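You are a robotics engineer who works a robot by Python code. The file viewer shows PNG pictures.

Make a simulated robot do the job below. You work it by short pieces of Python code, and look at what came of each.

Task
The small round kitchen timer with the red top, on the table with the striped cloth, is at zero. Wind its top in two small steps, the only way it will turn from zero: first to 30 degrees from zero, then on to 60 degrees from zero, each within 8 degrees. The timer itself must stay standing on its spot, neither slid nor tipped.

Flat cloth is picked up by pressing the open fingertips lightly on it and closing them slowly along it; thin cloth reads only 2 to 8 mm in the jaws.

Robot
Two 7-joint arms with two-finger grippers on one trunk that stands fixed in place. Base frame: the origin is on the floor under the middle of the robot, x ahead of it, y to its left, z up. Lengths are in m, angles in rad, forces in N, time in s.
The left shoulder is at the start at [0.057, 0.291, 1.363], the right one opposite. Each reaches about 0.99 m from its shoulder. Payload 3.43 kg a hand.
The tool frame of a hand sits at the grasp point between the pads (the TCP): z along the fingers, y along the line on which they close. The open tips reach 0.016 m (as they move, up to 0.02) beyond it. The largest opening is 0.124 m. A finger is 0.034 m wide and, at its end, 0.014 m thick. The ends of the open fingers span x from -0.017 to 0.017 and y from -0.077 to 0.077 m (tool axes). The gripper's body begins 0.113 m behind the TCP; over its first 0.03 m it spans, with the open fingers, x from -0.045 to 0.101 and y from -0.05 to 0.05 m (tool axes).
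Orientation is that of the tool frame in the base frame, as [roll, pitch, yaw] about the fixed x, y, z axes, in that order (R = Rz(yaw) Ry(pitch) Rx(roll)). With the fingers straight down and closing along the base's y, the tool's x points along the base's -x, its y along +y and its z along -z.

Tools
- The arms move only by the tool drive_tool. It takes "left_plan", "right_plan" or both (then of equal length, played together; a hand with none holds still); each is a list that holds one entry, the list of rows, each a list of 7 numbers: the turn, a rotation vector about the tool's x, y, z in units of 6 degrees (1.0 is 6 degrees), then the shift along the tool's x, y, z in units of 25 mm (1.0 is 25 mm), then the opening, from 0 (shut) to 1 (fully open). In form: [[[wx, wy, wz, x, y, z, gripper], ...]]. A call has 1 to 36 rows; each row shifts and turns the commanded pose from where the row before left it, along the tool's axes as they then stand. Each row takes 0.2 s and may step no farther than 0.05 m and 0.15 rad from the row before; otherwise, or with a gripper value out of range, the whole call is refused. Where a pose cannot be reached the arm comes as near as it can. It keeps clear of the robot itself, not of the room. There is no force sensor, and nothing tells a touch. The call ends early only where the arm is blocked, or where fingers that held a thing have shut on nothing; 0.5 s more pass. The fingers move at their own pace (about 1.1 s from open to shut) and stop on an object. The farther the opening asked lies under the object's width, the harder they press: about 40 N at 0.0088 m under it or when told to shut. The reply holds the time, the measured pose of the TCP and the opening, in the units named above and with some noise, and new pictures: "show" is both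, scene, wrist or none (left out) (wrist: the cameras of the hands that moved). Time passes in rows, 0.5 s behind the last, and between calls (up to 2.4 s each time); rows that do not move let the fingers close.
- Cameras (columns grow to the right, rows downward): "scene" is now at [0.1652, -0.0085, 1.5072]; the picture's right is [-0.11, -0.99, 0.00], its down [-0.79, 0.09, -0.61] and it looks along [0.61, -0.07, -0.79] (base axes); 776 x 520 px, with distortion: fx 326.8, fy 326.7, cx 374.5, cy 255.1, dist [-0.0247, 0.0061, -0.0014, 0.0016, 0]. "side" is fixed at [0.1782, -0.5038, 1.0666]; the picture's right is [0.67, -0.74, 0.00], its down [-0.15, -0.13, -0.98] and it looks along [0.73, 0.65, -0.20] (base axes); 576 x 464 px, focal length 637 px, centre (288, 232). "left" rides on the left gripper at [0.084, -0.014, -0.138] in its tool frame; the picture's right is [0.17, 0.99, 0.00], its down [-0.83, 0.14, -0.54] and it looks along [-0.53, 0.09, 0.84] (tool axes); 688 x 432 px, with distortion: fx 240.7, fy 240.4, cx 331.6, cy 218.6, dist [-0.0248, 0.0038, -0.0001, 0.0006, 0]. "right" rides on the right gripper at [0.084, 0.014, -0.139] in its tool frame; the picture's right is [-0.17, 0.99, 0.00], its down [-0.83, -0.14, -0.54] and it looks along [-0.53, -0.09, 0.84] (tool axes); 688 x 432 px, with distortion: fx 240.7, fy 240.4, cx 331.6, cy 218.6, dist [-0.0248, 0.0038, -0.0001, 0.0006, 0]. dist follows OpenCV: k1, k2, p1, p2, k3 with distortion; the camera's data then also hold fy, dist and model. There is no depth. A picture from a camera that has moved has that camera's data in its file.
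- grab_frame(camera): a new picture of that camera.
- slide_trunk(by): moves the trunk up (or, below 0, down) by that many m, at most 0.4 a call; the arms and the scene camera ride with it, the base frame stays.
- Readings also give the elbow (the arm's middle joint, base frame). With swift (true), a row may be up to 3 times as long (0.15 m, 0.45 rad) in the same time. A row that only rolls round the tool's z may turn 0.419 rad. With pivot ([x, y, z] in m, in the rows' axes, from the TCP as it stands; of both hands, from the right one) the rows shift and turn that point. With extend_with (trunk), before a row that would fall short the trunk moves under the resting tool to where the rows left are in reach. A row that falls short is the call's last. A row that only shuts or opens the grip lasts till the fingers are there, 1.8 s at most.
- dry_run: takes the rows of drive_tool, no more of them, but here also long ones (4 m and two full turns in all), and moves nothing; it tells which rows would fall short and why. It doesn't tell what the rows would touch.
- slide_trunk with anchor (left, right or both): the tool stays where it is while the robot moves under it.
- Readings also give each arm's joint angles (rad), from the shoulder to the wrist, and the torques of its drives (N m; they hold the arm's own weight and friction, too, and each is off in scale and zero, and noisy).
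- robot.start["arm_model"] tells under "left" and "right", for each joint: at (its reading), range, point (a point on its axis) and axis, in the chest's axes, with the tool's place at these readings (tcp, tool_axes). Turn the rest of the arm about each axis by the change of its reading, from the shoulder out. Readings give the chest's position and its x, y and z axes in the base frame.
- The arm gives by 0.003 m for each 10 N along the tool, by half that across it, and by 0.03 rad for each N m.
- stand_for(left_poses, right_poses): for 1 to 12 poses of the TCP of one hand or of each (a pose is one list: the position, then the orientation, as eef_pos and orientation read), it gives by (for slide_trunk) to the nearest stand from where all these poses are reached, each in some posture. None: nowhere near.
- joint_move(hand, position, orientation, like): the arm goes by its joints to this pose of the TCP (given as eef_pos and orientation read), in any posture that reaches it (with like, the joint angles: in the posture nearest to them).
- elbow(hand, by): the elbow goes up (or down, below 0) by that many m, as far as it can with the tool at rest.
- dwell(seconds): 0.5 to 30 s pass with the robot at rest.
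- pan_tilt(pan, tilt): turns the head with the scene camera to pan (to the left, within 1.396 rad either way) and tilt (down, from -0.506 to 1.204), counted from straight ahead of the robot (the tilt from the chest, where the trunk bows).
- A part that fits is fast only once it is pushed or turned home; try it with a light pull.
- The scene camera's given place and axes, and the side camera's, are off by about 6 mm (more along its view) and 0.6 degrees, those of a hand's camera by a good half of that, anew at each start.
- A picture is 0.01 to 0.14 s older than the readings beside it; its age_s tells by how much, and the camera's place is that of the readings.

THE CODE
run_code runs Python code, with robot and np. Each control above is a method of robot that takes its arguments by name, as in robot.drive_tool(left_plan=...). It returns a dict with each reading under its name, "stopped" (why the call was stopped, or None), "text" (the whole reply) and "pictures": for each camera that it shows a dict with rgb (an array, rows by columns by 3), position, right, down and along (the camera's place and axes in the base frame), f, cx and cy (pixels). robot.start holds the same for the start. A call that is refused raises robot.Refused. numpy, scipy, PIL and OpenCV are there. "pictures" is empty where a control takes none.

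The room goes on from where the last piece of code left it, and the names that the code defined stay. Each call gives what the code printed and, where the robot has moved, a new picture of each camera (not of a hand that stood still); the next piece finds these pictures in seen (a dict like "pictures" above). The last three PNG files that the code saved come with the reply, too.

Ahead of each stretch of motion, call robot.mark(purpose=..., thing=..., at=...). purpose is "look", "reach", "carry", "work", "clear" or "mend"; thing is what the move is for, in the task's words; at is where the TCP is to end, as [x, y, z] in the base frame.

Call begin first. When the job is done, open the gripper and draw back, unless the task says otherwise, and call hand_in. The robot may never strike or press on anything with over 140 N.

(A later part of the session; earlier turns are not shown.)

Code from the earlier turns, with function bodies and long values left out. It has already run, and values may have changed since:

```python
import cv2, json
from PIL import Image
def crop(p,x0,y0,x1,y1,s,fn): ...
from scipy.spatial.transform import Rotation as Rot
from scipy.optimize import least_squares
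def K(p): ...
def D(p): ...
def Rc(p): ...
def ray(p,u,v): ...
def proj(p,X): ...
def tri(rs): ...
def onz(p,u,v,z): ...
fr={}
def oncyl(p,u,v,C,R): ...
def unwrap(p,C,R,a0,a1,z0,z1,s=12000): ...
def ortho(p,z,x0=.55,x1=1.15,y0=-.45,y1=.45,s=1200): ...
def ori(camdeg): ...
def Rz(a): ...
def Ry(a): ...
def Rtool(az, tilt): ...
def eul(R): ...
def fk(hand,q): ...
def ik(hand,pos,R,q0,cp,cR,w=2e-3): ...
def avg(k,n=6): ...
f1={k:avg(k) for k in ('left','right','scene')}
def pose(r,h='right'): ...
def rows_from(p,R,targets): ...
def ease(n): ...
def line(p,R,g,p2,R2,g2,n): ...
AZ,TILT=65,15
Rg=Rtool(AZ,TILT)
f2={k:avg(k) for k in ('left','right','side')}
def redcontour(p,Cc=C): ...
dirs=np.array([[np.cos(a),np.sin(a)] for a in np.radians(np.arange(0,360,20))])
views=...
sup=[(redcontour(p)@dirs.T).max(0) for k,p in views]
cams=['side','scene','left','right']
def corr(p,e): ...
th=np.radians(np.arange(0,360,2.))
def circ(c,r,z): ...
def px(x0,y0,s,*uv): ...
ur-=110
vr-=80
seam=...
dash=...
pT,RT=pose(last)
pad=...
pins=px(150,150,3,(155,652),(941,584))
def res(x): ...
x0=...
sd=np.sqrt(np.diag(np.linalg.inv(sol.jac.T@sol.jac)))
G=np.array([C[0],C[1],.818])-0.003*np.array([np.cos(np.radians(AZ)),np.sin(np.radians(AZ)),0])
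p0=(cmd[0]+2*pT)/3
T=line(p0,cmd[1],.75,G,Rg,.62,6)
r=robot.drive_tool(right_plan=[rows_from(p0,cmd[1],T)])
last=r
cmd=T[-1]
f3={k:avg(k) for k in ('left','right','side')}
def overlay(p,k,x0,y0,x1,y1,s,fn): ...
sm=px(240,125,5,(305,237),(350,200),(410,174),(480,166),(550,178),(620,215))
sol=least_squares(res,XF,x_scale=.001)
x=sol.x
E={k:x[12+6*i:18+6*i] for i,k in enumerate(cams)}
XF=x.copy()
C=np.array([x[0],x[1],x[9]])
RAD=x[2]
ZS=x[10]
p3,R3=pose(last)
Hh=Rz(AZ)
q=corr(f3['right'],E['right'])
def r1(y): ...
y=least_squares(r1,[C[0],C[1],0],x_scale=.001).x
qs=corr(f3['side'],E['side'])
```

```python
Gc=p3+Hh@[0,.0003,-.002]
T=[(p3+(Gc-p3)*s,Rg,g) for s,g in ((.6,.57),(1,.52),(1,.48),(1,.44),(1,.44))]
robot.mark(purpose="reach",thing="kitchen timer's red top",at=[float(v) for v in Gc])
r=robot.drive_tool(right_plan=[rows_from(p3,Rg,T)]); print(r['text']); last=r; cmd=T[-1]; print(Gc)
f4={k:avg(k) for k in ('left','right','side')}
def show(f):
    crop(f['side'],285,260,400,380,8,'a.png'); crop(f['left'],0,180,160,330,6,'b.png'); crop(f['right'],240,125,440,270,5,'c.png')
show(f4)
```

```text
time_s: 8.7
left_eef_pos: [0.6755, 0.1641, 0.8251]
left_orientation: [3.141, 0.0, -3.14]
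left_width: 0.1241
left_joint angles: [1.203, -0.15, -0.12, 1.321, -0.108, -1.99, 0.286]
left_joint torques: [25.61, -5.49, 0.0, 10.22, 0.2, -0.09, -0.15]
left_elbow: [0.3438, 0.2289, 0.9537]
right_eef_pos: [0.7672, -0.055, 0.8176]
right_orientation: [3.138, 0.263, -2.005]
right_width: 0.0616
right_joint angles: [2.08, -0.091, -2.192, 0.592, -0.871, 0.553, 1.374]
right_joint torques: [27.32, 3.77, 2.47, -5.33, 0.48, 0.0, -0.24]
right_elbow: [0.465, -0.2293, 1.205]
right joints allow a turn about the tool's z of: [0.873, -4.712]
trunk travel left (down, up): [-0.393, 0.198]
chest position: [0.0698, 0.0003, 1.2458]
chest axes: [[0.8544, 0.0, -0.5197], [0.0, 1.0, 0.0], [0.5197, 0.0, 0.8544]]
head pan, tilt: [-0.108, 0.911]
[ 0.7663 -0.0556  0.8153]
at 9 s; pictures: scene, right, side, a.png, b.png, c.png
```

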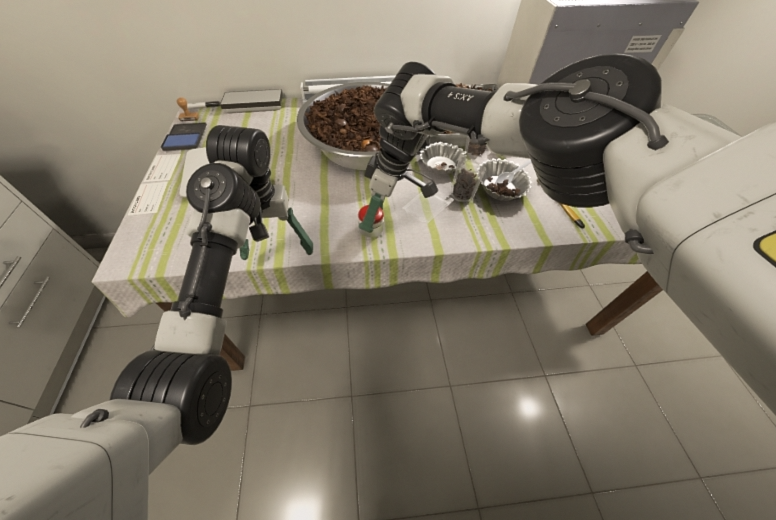

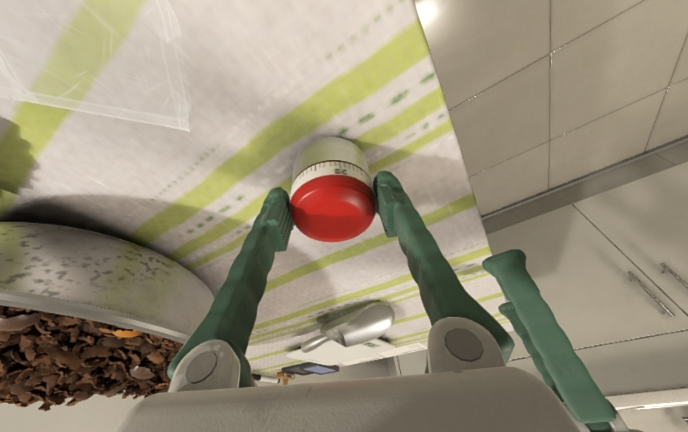

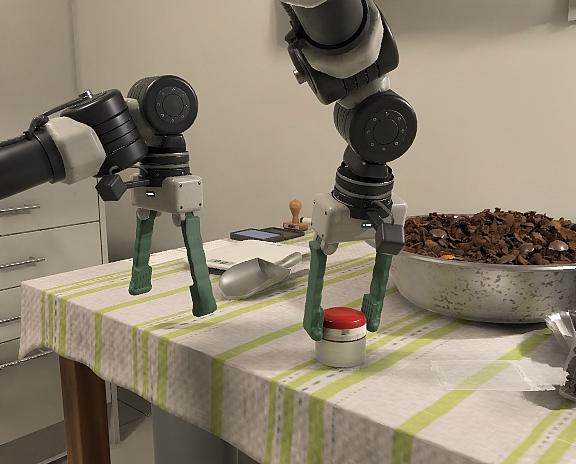

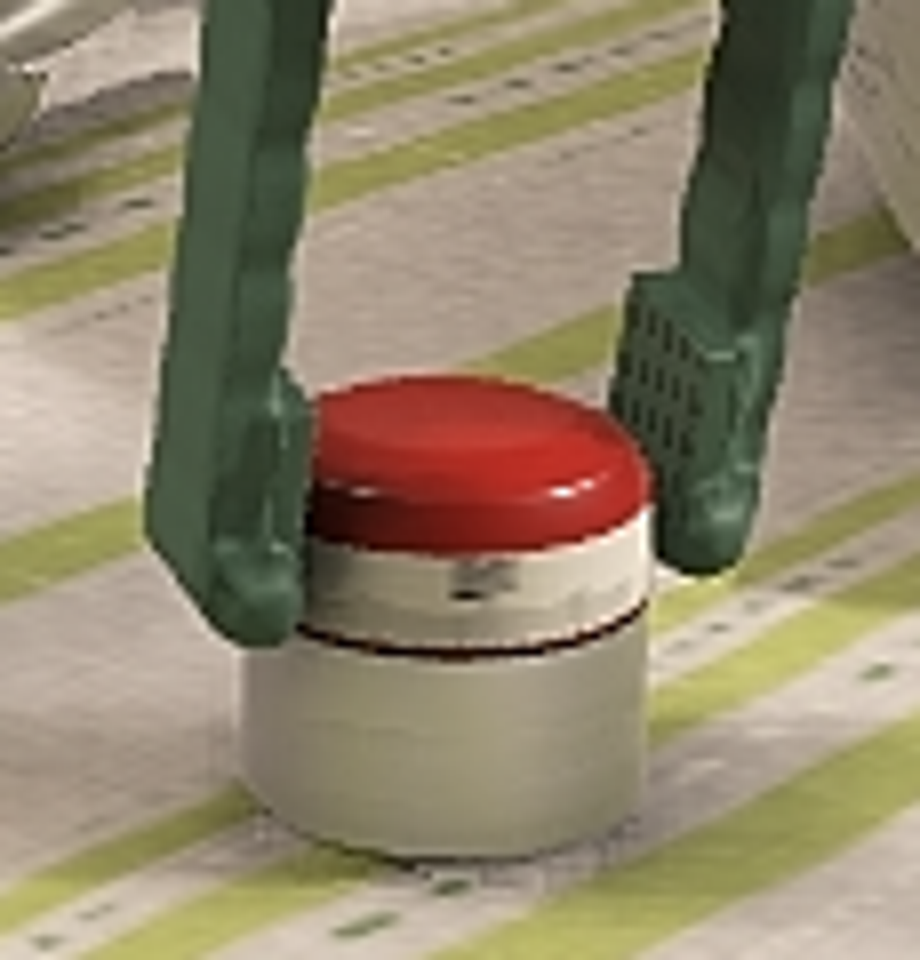

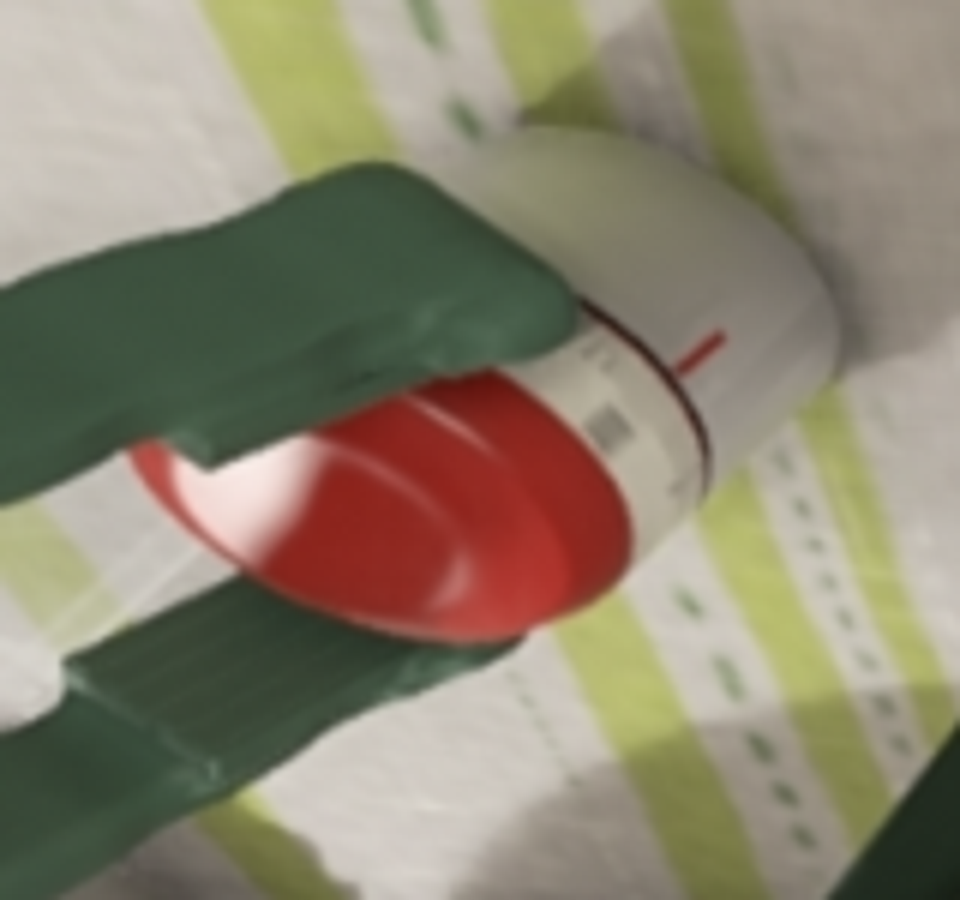

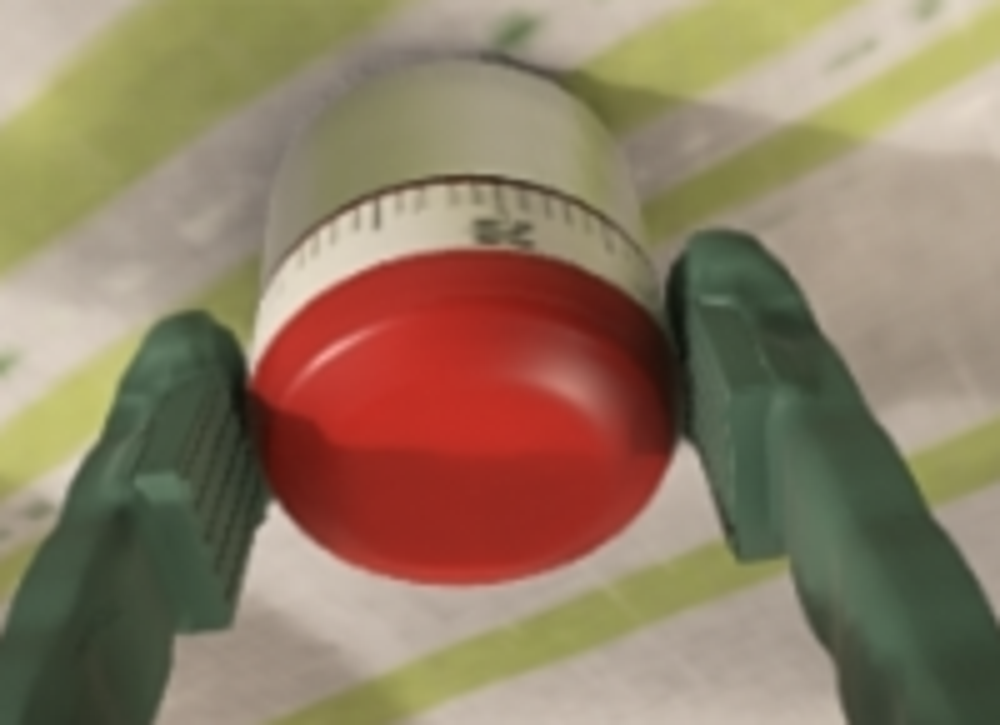

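```python
AX=Gc+Hh@[.0045,0,0]   # pivot, in commanded terms
def turnpose(a,dz=-.0015,g=.44):
    M=Rz(-a); return (AX+M@(Gc-AX)+[0,0,dz],M@Rg,g)
T=[turnpose(0.5),turnpose(2.5),turnpose(5),turnpose(7)]
robot.mark(purpose="work",thing="kitchen timer's red top, to 30 degrees from zero",at=[float(v) for v in turnpose(30)[0]])
yaw0=last['right_orientation'][2]
r=robot.drive_tool(right_plan=[rows_from(cmd[0],cmd[1],T)]); print(r['text']); last=r; cmd=T[-1]; print(cmd[0],np.degrees(r['right_orientation'][2]-yaw0))
f5={k:avg(k) for k in ('left','right','side')}
show(f5)
```

```text
time_s: 9.8
left_eef_pos: [0.6752, 0.1643, 0.8253]
left_orientation: [3.141, 0.0, -3.14]
left_width: 0.1241
left_joint angles: [1.203, -0.15, -0.12, 1.321, -0.108, -1.99, 0.286]
left_joint torques: [25.49, -6.07, -0.53, 10.04, 0.03, -0.17, -0.17]
left_elbow: [0.3438, 0.2289, 0.9537]
right_eef_pos: [0.7669, -0.0545, 0.8176]
right_orientation: [3.141, 0.264, -2.128]
right_width: 0.0616
right_joint angles: [2.079, -0.063, -2.115, 0.646, -0.906, 0.443, 1.471]
right_joint torques: [24.19, 3.61, 2.48, -4.48, 0.1, -0.22, -0.27]
right_elbow: [0.4689, -0.2378, 1.2036]
right joints allow a turn about the tool's z of: [2.094, -4.887]
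trunk travel left (down, up): [-0.393, 0.198]
chest position: [0.0694, 0.0004, 1.2458]
chest axes: [[0.8545, 0.0, -0.5194], [-0.0001, 1.0, -0.0001], [0.5194, 0.0001, 0.8545]]
head pan, tilt: [-0.108, 0.911]
[ 0.7658 -0.0553  0.8138] -7.047380880109138
at 10 s; pictures: scene, right, side, a.png, b.png, c.png
```

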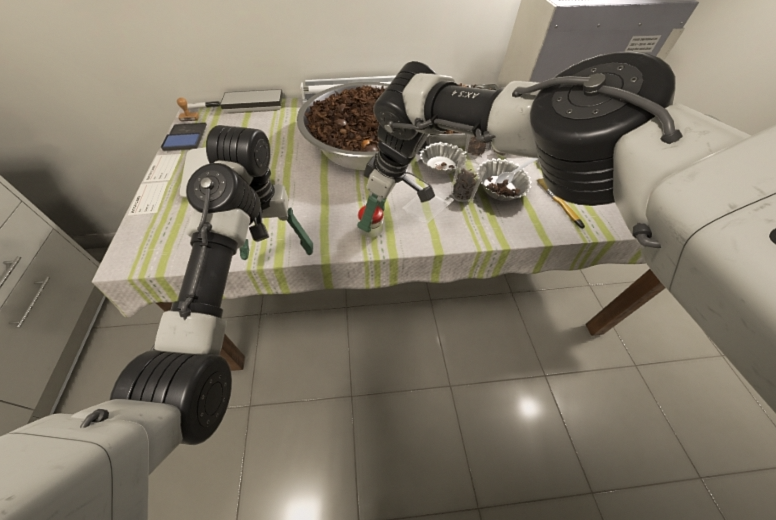

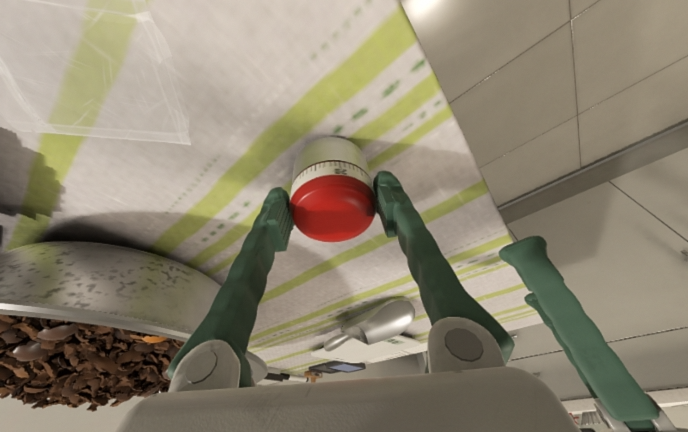

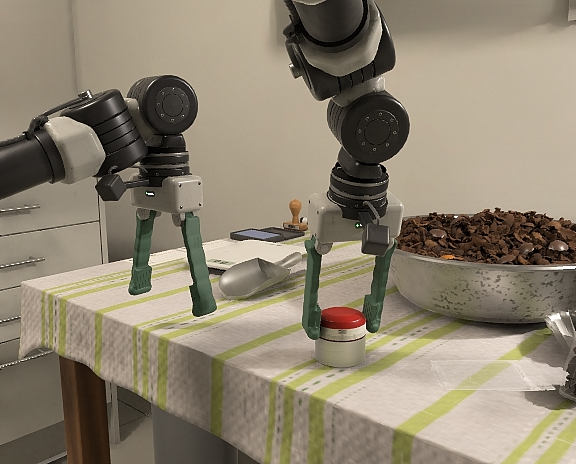

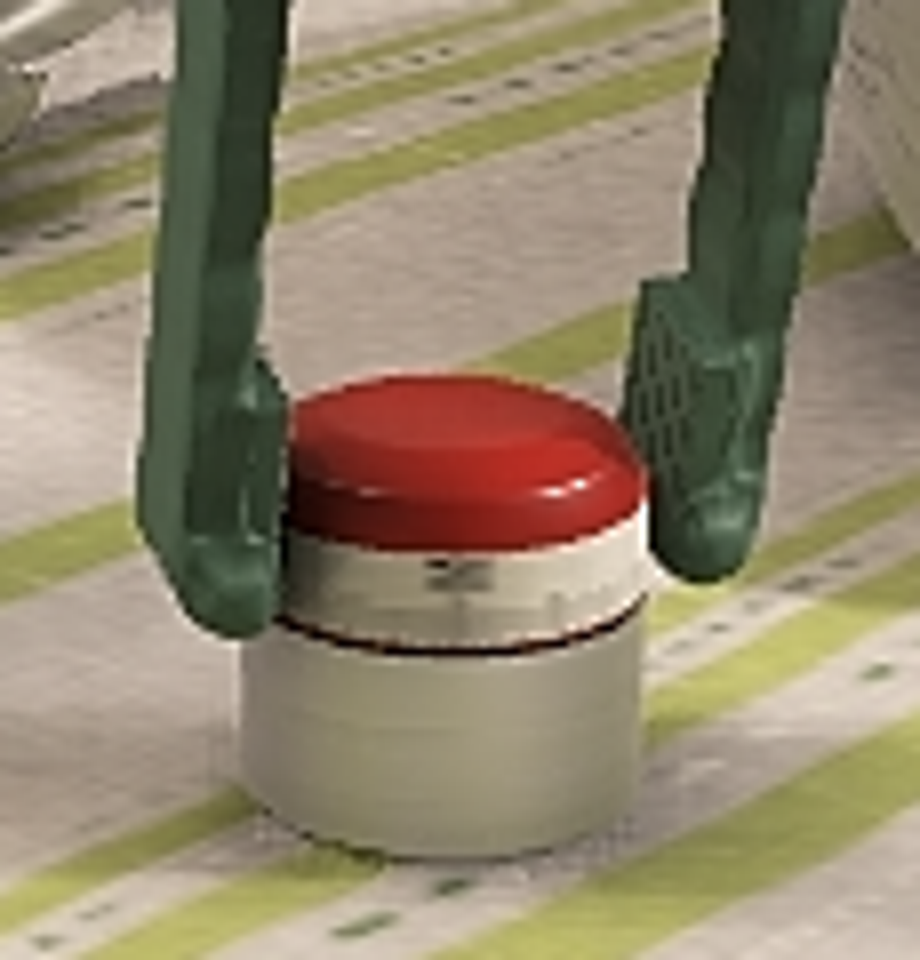

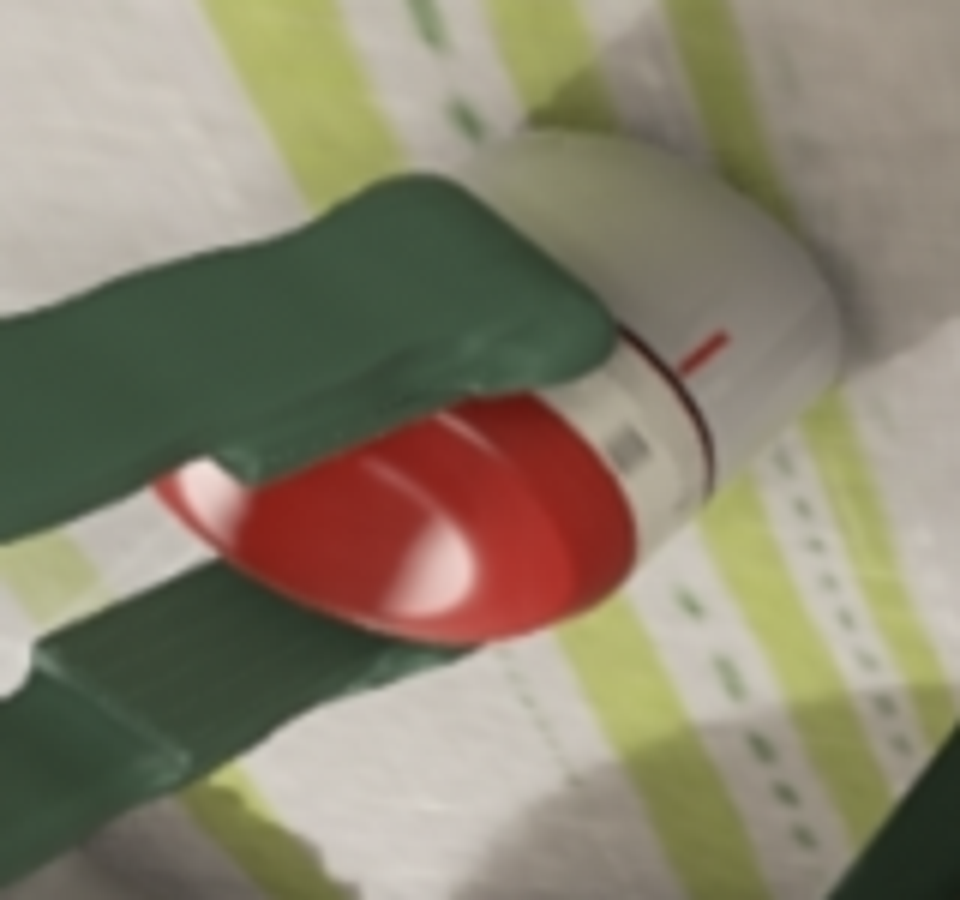

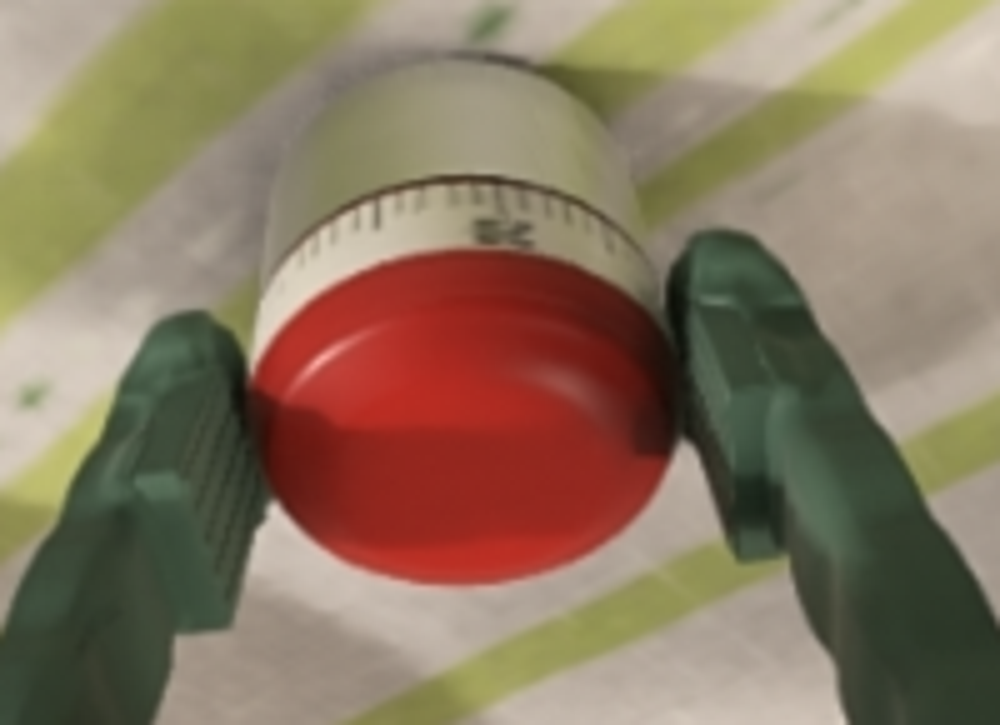

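```python
T=[turnpose(7+23*s) for s in ease(7)]
r=robot.drive_tool(right_plan=[rows_from(cmd[0],cmd[1],T)]); print(r['text']); last=r; cmd=T[-1]; print(cmd[0],np.degrees(r['right_orientation'][2]-yaw0))
f6={k:avg(k) for k in ('left','right','side')}
show(f6)
```

```text
time_s: 11.5
left_eef_pos: [0.6751, 0.1641, 0.8253]
left_orientation: [3.141, 0.0, -3.14]
left_width: 0.1241
left_joint angles: [1.201, -0.15, -0.122, 1.318, -0.108, -1.988, 0.286]
left_joint torques: [26.35, -5.73, 0.54, 10.95, 0.06, -0.14, -0.02]
left_elbow: [0.3458, 0.2282, 0.9563]
right_eef_pos: [0.765, -0.0538, 0.8157]
right_orientation: [3.141, 0.266, -2.53]
right_width: 0.0616
right_joint angles: [2.065, -0.03, -1.981, 0.754, -0.983, 0.188, 1.857]
right_joint torques: [23.86, 3.86, 3.86, -3.0, 0.43, -0.26, -0.27]
right_elbow: [0.4682, -0.2515, 1.2046]
right joints allow a turn about the tool's z of: [4.014, -5.236]
trunk travel left (down, up): [-0.393, 0.198]
chest position: [0.0706, 0.0003, 1.2487]
chest axes: [[0.8552, 0.0, -0.5184], [0.0, 1.0, 0.0001], [0.5184, -0.0001, 0.8552]]
head pan, tilt: [-0.108, 0.911]
[ 0.7645 -0.0541  0.8138] -30.080284244368215
at 11 s; pictures: scene, right, side, a.png, b.png, c.png
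```

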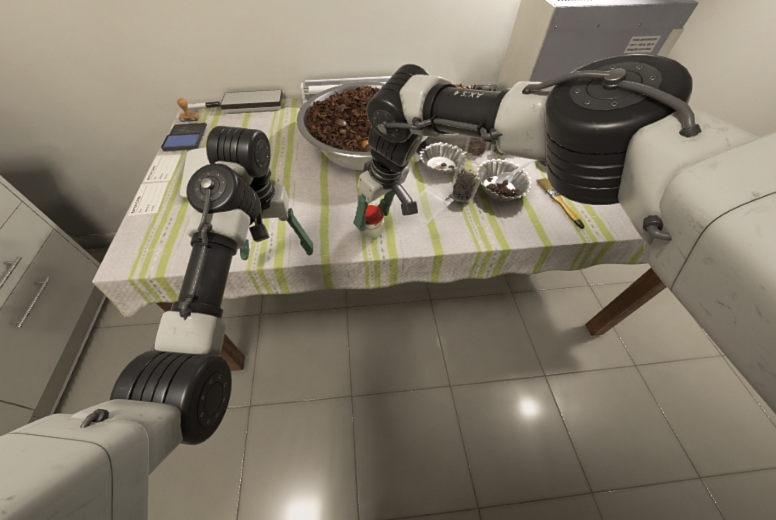

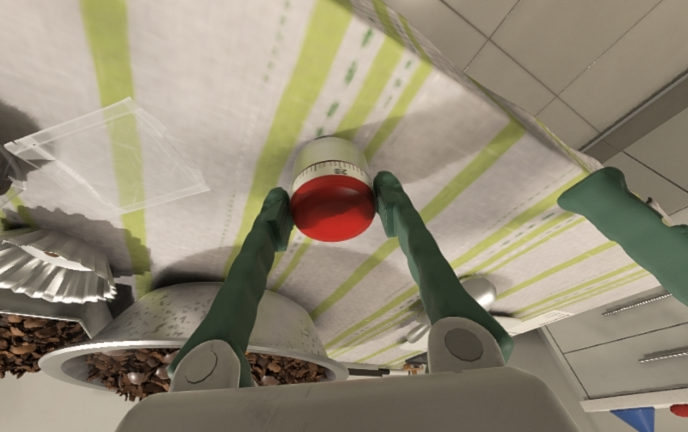

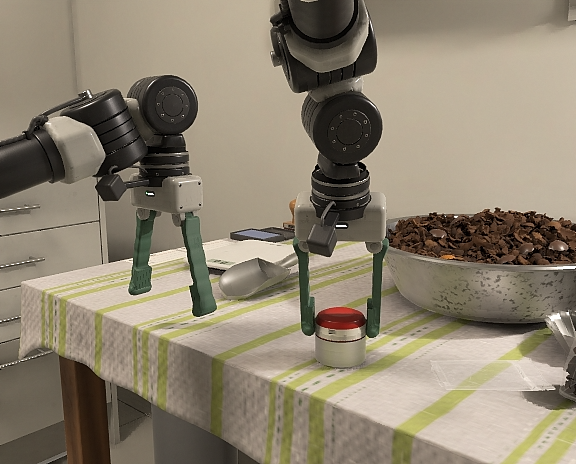

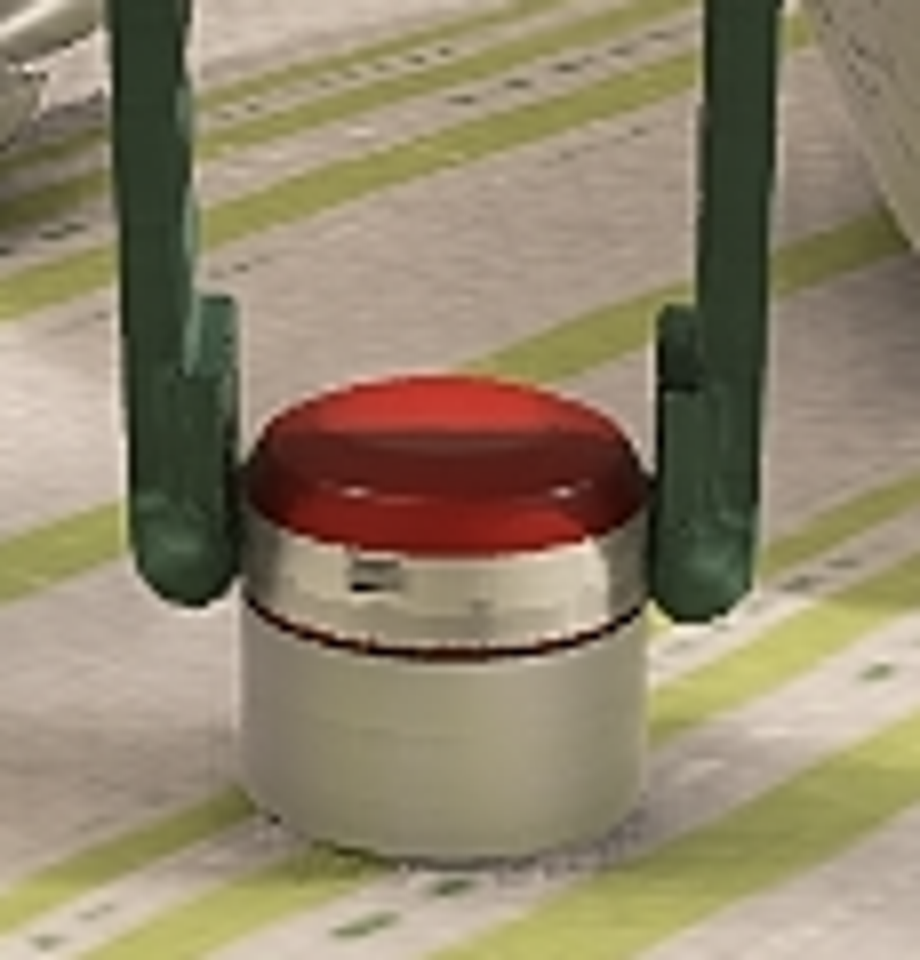

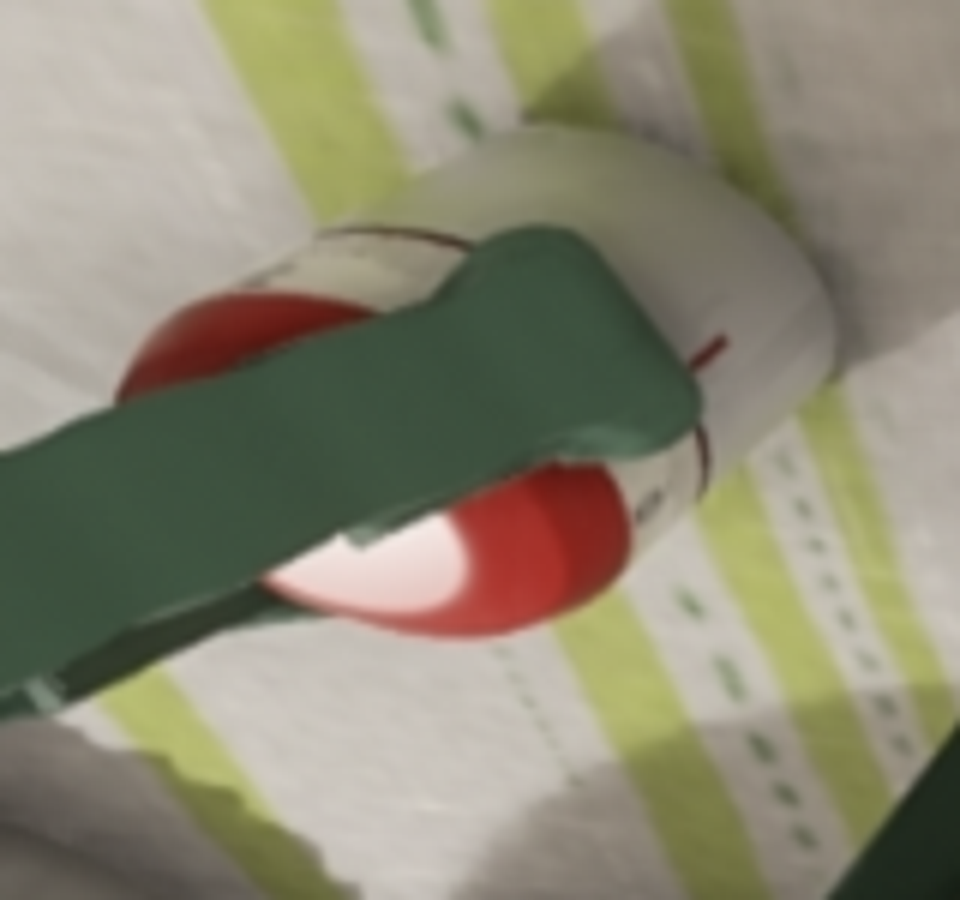

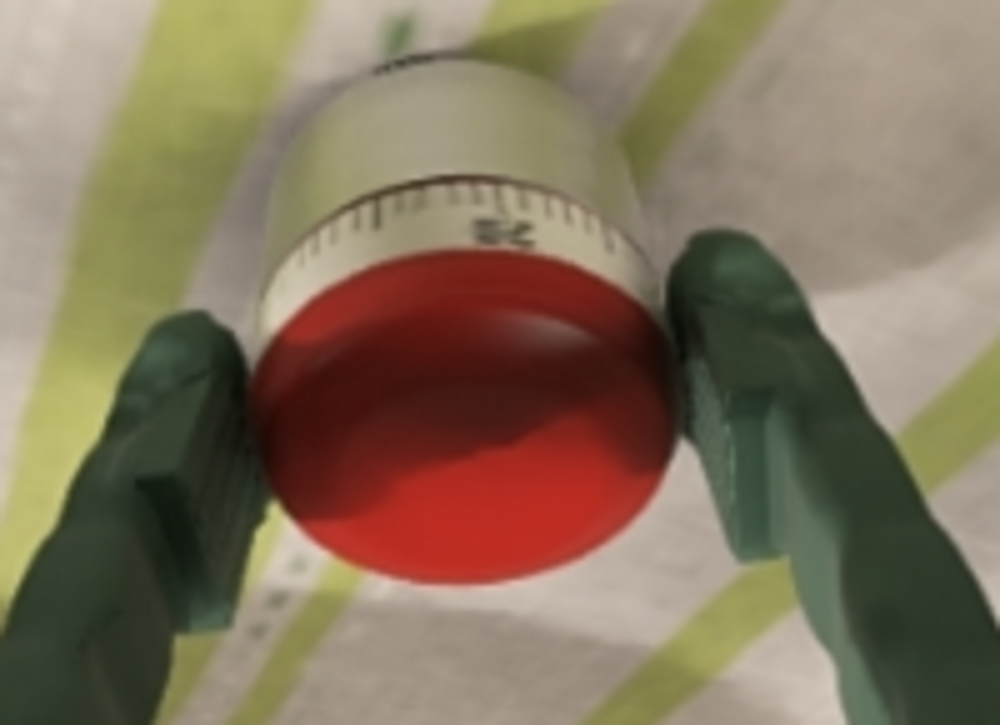

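```python
r=robot.dwell(seconds=2.0)
T=[turnpose(30+31.5*s) for s in ease(9)]
robot.mark(purpose="work",thing="kitchen timer's red top, on to 60 degrees from zero",at=[float(v) for v in T[-1][0]])
r=robot.drive_tool(right_plan=[rows_from(cmd[0],cmd[1],T)]); print(r['text']); last=r; cmd=T[-1]; print(cmd[0],np.degrees(r['right_orientation'][2]-yaw0))
f7={k:avg(k) for k in ('left','right','side')}
show(f7)
```

```text
time_s: 15.5
left_eef_pos: [0.6752, 0.1639, 0.8255]
left_orientation: [3.141, 0.0, -3.14]
left_width: 0.1241
left_joint angles: [1.201, -0.15, -0.122, 1.318, -0.108, -1.988, 0.286]
left_joint torques: [25.06, -5.0, -0.94, 9.97, 0.1, -0.14, -0.15]
left_elbow: [0.3458, 0.2282, 0.9563]
right_eef_pos: [0.7647, -0.0491, 0.8158]
right_orientation: [3.141, 0.262, -3.083]
right_width: 0.0616
right_joint angles: [2.018, -0.119, -1.854, 0.634, -1.134, -0.017, 2.309]
right_joint torques: [25.32, 4.13, 3.1, -2.36, 0.62, -0.62, -0.19]
right_elbow: [0.4649, -0.2142, 1.1937]
right joints allow a turn about the tool's z of: [3.665, 0.0]
trunk travel left (down, up): [-0.393, 0.198]
chest position: [0.0706, 0.0001, 1.2486]
chest axes: [[0.8552, 0.0, -0.5183], [0.0001, 1.0, 0.0002], [0.5183, -0.0002, 0.8552]]
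head pan, tilt: [-0.108, 0.911]
[ 0.7637 -0.0518  0.8138] -61.76485031510276
at 16 s; pictures: scene, right, side, a.png, b.png, c.png
```

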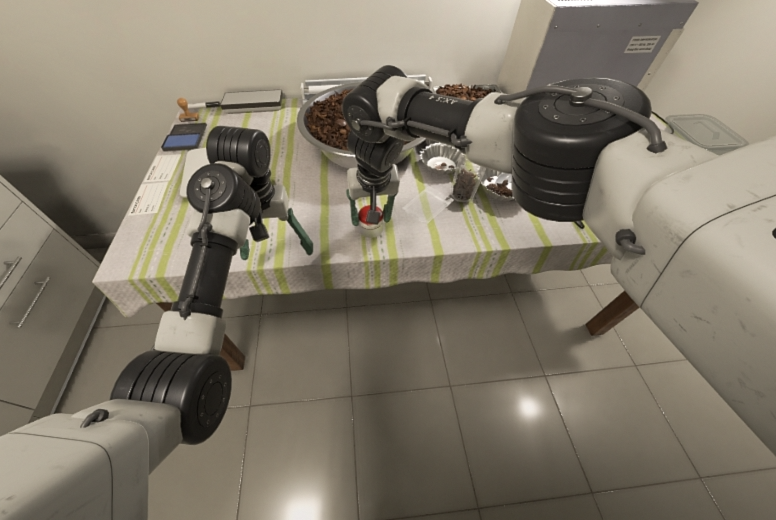

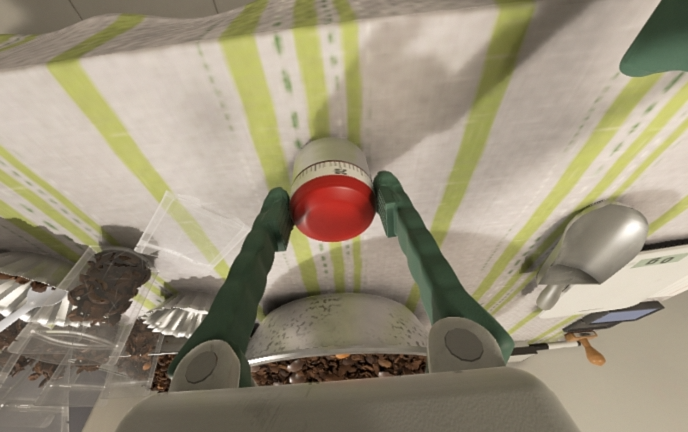

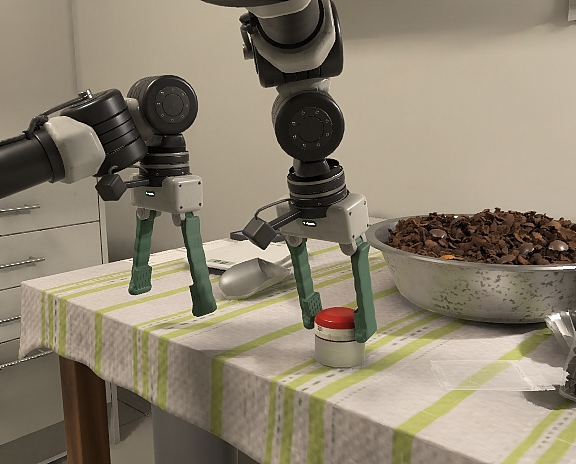

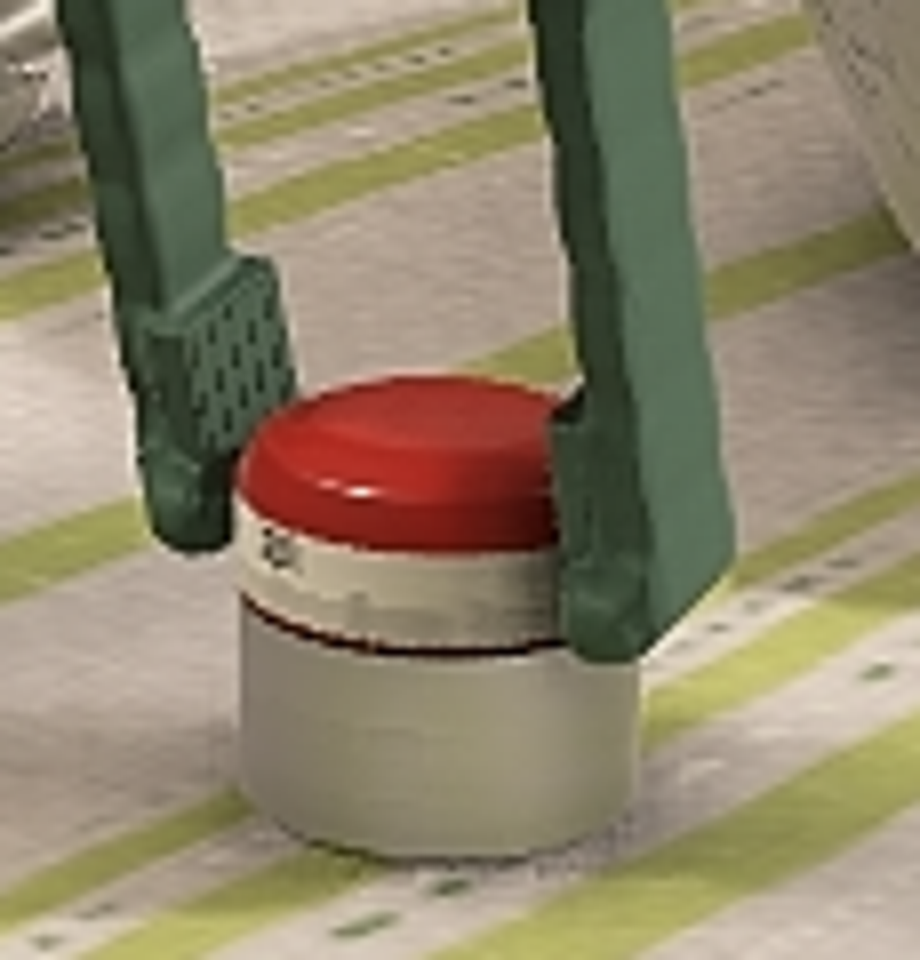

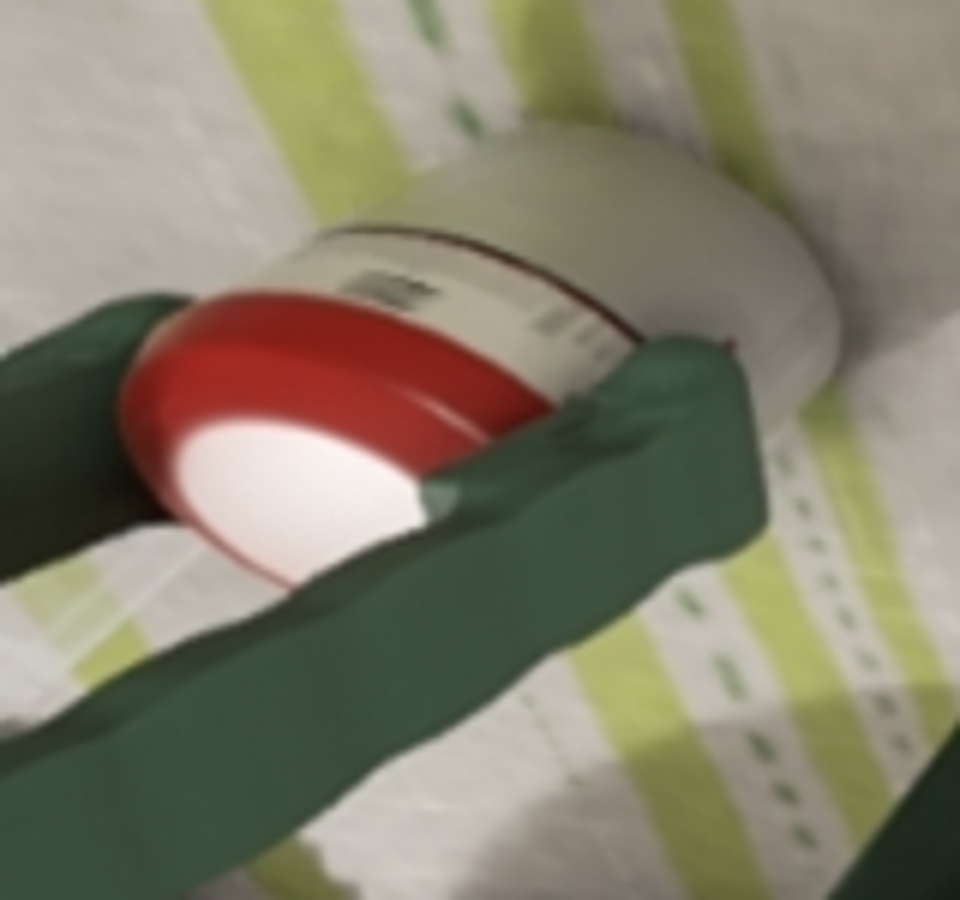

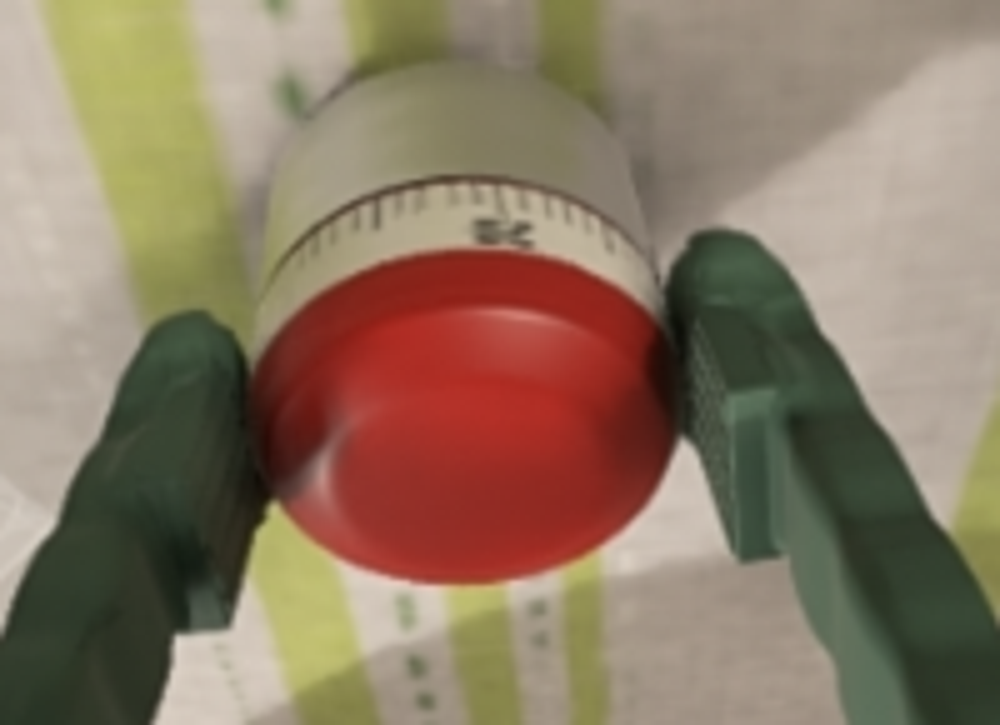

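```python
p,R,g=cmd
p1=p+[0,0,.0015]
end=p1-R[:,2]*.11+[-.02,-.005,0]
T=[(p1,R,.53),(p1,R,.65),(p1,R,.75)]+[(p1-R[:,2]*.11*s+np.array([-.02,-.005,0])*s*s,R,min(1,.8+.4*s)) for s in ease(8)]
rows=rows_from(p,R,T)
d=robot.dry_run(right_plan=[rows]); print(d['text'])
assert 'every row' in d['text']
robot.mark(purpose="clear",thing="kitchen timer",at=[float(v) for v in end])
r=robot.drive_tool(right_plan=[rows]); print(r['text']); last=r; cmd=T[-1]
f8={k:avg(k) for k in ('left','right','side')}
def fitc(p,k):
    q=corr(p,E[k]); s=(redcontour(p,C)@dirs.T).max(0); x=XF
    def f(c):
        X=np.vstack([circ(c,x[2],x[3]),circ(c,x[4],x[5]),circ(c,x[6],x[7]),circ(c,x[8],x[9])])
        return (proj(q,X)@dirs.T).max(0)-s
    return q,least_squares(f,C[:2],x_scale=.001).x
q0,c0=fitc(f1['left'],'left'); q1,c1=fitc(f8['left'],'left'); print('left',c0,c1)
print('side',fitc(fr['side'],'side')[1],fitc(f8['side'],'side')[1])
im=np.vstack([unwrap(q0,c0,RAD,70,190,.775,.815,14000),unwrap(q1,c1,RAD,70,190,.775,.815,14000)]); print(im.shape)
Image.fromarray(im).save('a.png')
crop(f8['left'],0,180,160,330,6,'b.png'); crop(f8['side'],300,290,385,380,10,'c.png')
```

```text
every row is in reach
time_s: 19.0
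left_eef_pos: [0.6754, 0.1641, 0.8252]
left_orientation: [3.141, 0.0, -3.14]
left_width: 0.1241
left_joint angles: [1.203, -0.15, -0.122, 1.319, -0.108, -1.988, 0.286]
left_joint torques: [25.16, -6.11, -0.69, 10.26, 0.11, -0.12, -0.13]
left_elbow: [0.3445, 0.2303, 0.9536]
right_eef_pos: [0.716, -0.0568, 0.9237]
right_orientation: [3.141, 0.265, -3.08]
right_width: 0.124
right_joint angles: [2.189, 0.072, -1.716, 1.126, -1.333, -0.098, 2.569]
right_joint torques: [24.75, 4.23, 6.3, -2.42, 0.29, -0.29, -0.28]
right_elbow: [0.4737, -0.285, 1.2603]
right joints allow a turn about the tool's z of: [0.524, -2.793]
trunk travel left (down, up): [-0.393, 0.198]
chest position: [0.0711, 0.0005, 1.2484]
chest axes: [[0.8549, -0.0001, -0.5189], [0.0, 1.0, -0.0001], [0.5189, 0.0, 0.8549]]
head pan, tilt: [-0.108, 0.911]
left [ 0.7681 -0.0514] [ 0.7713 -0.0534]
side [ 0.7674 -0.0522] [ 0.7681 -0.0526]
(1118, 888, 3)
at 19 s; pictures: scene, right, side, a.png, b.png, c.png
```

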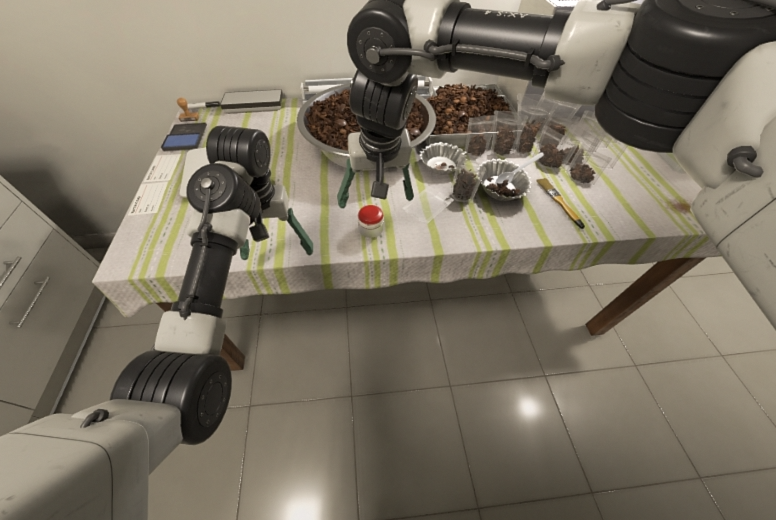

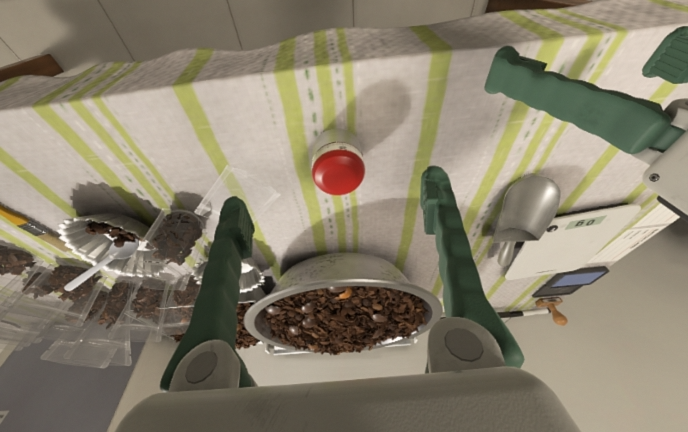

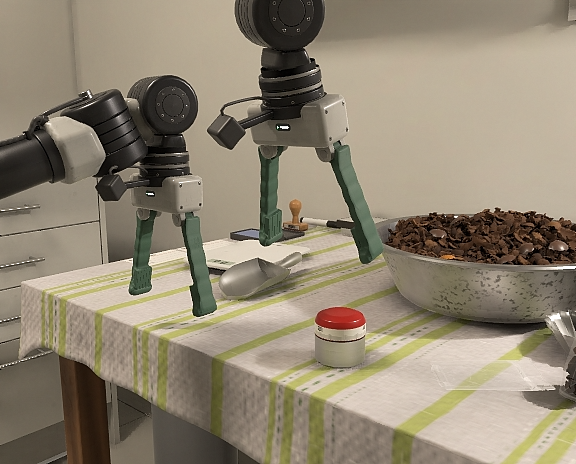

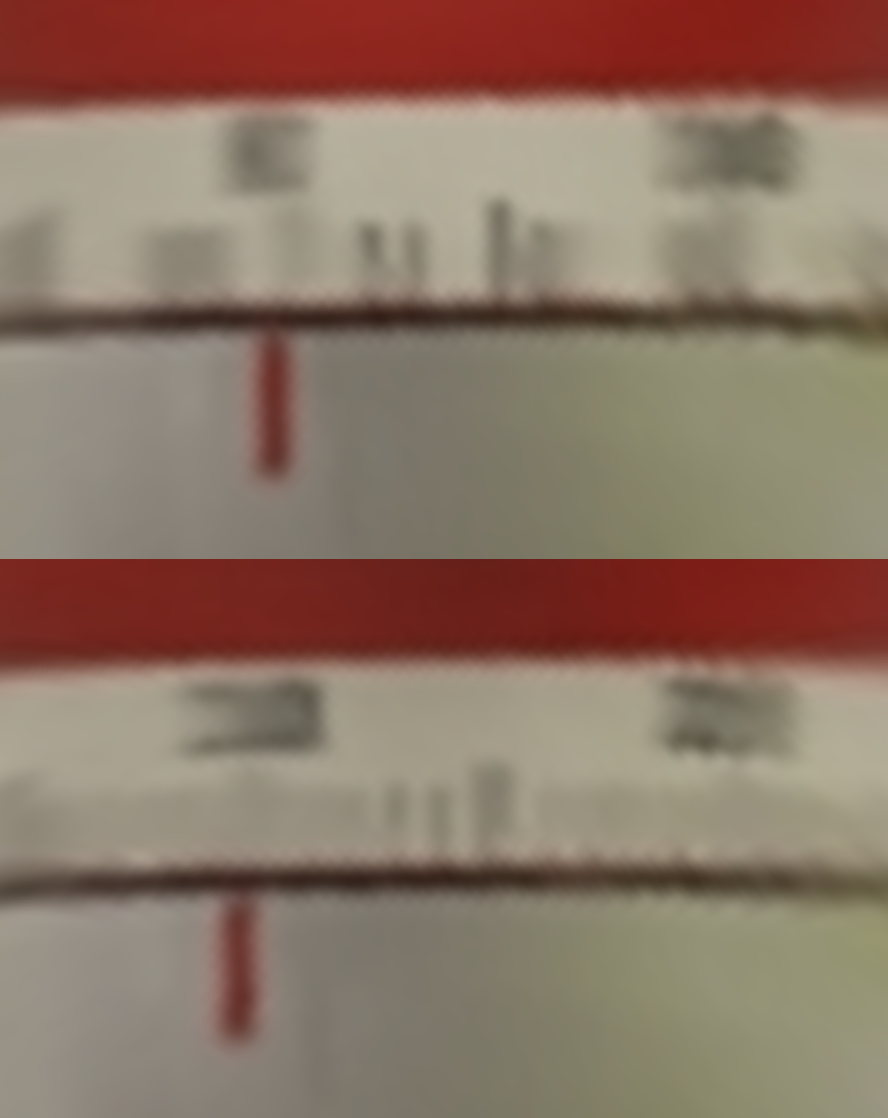

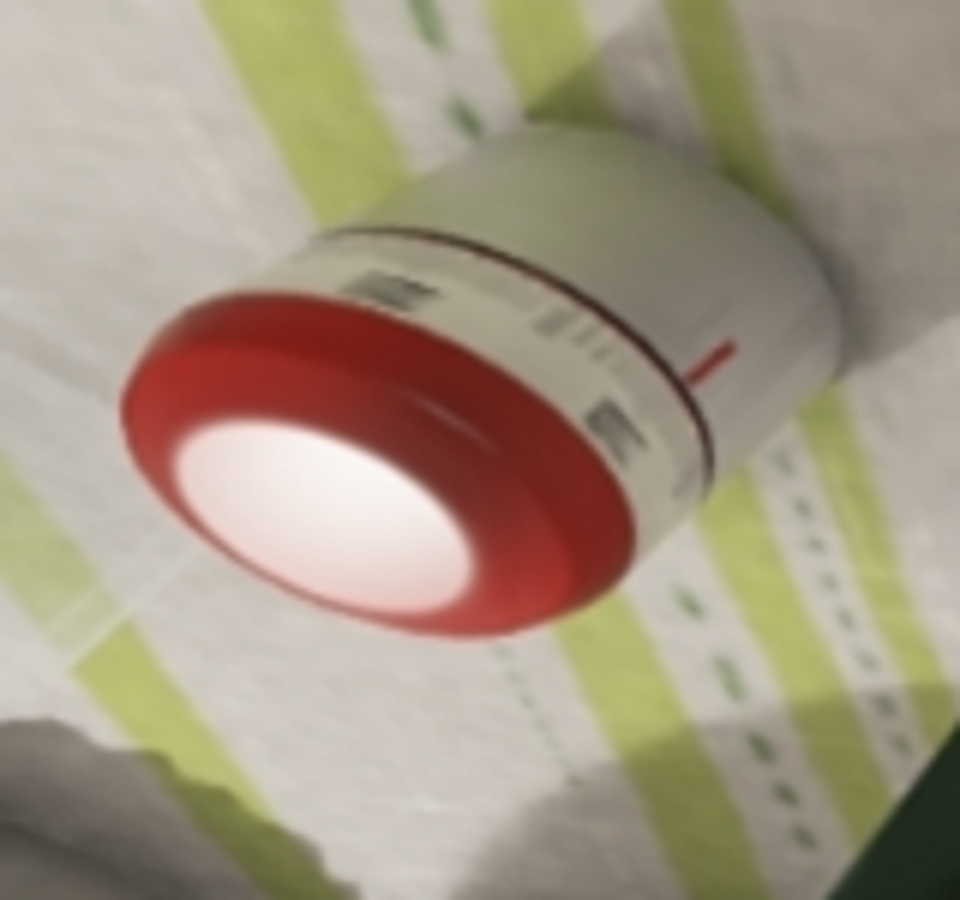

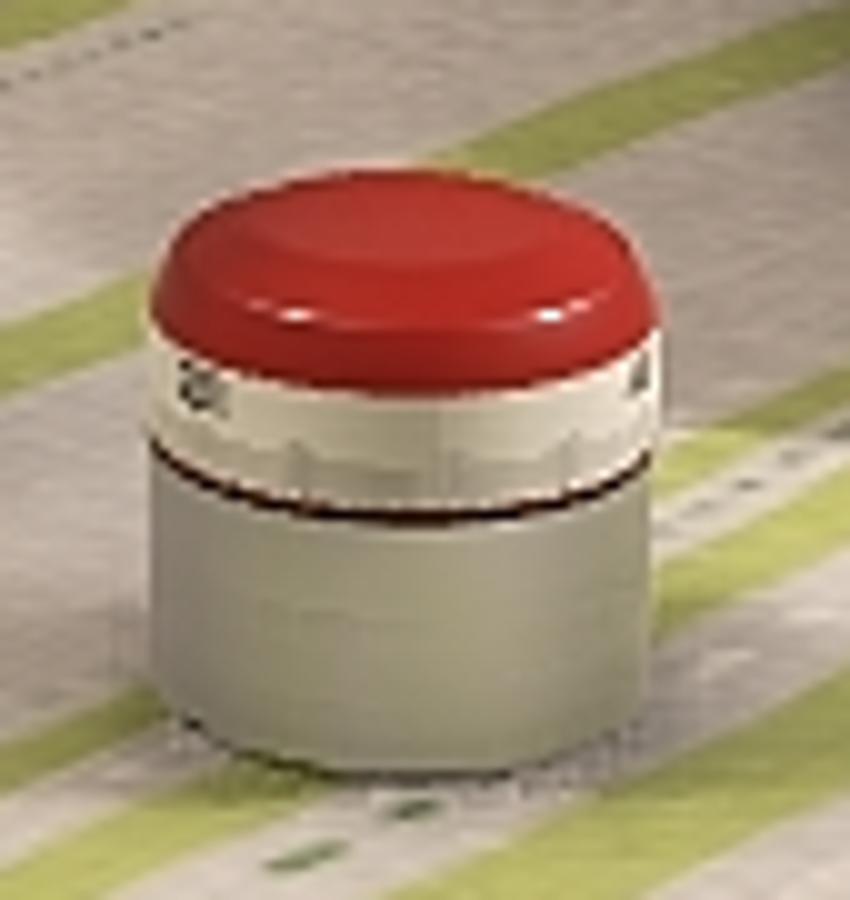

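Request:
hand_in()

```text
Handed in.
```

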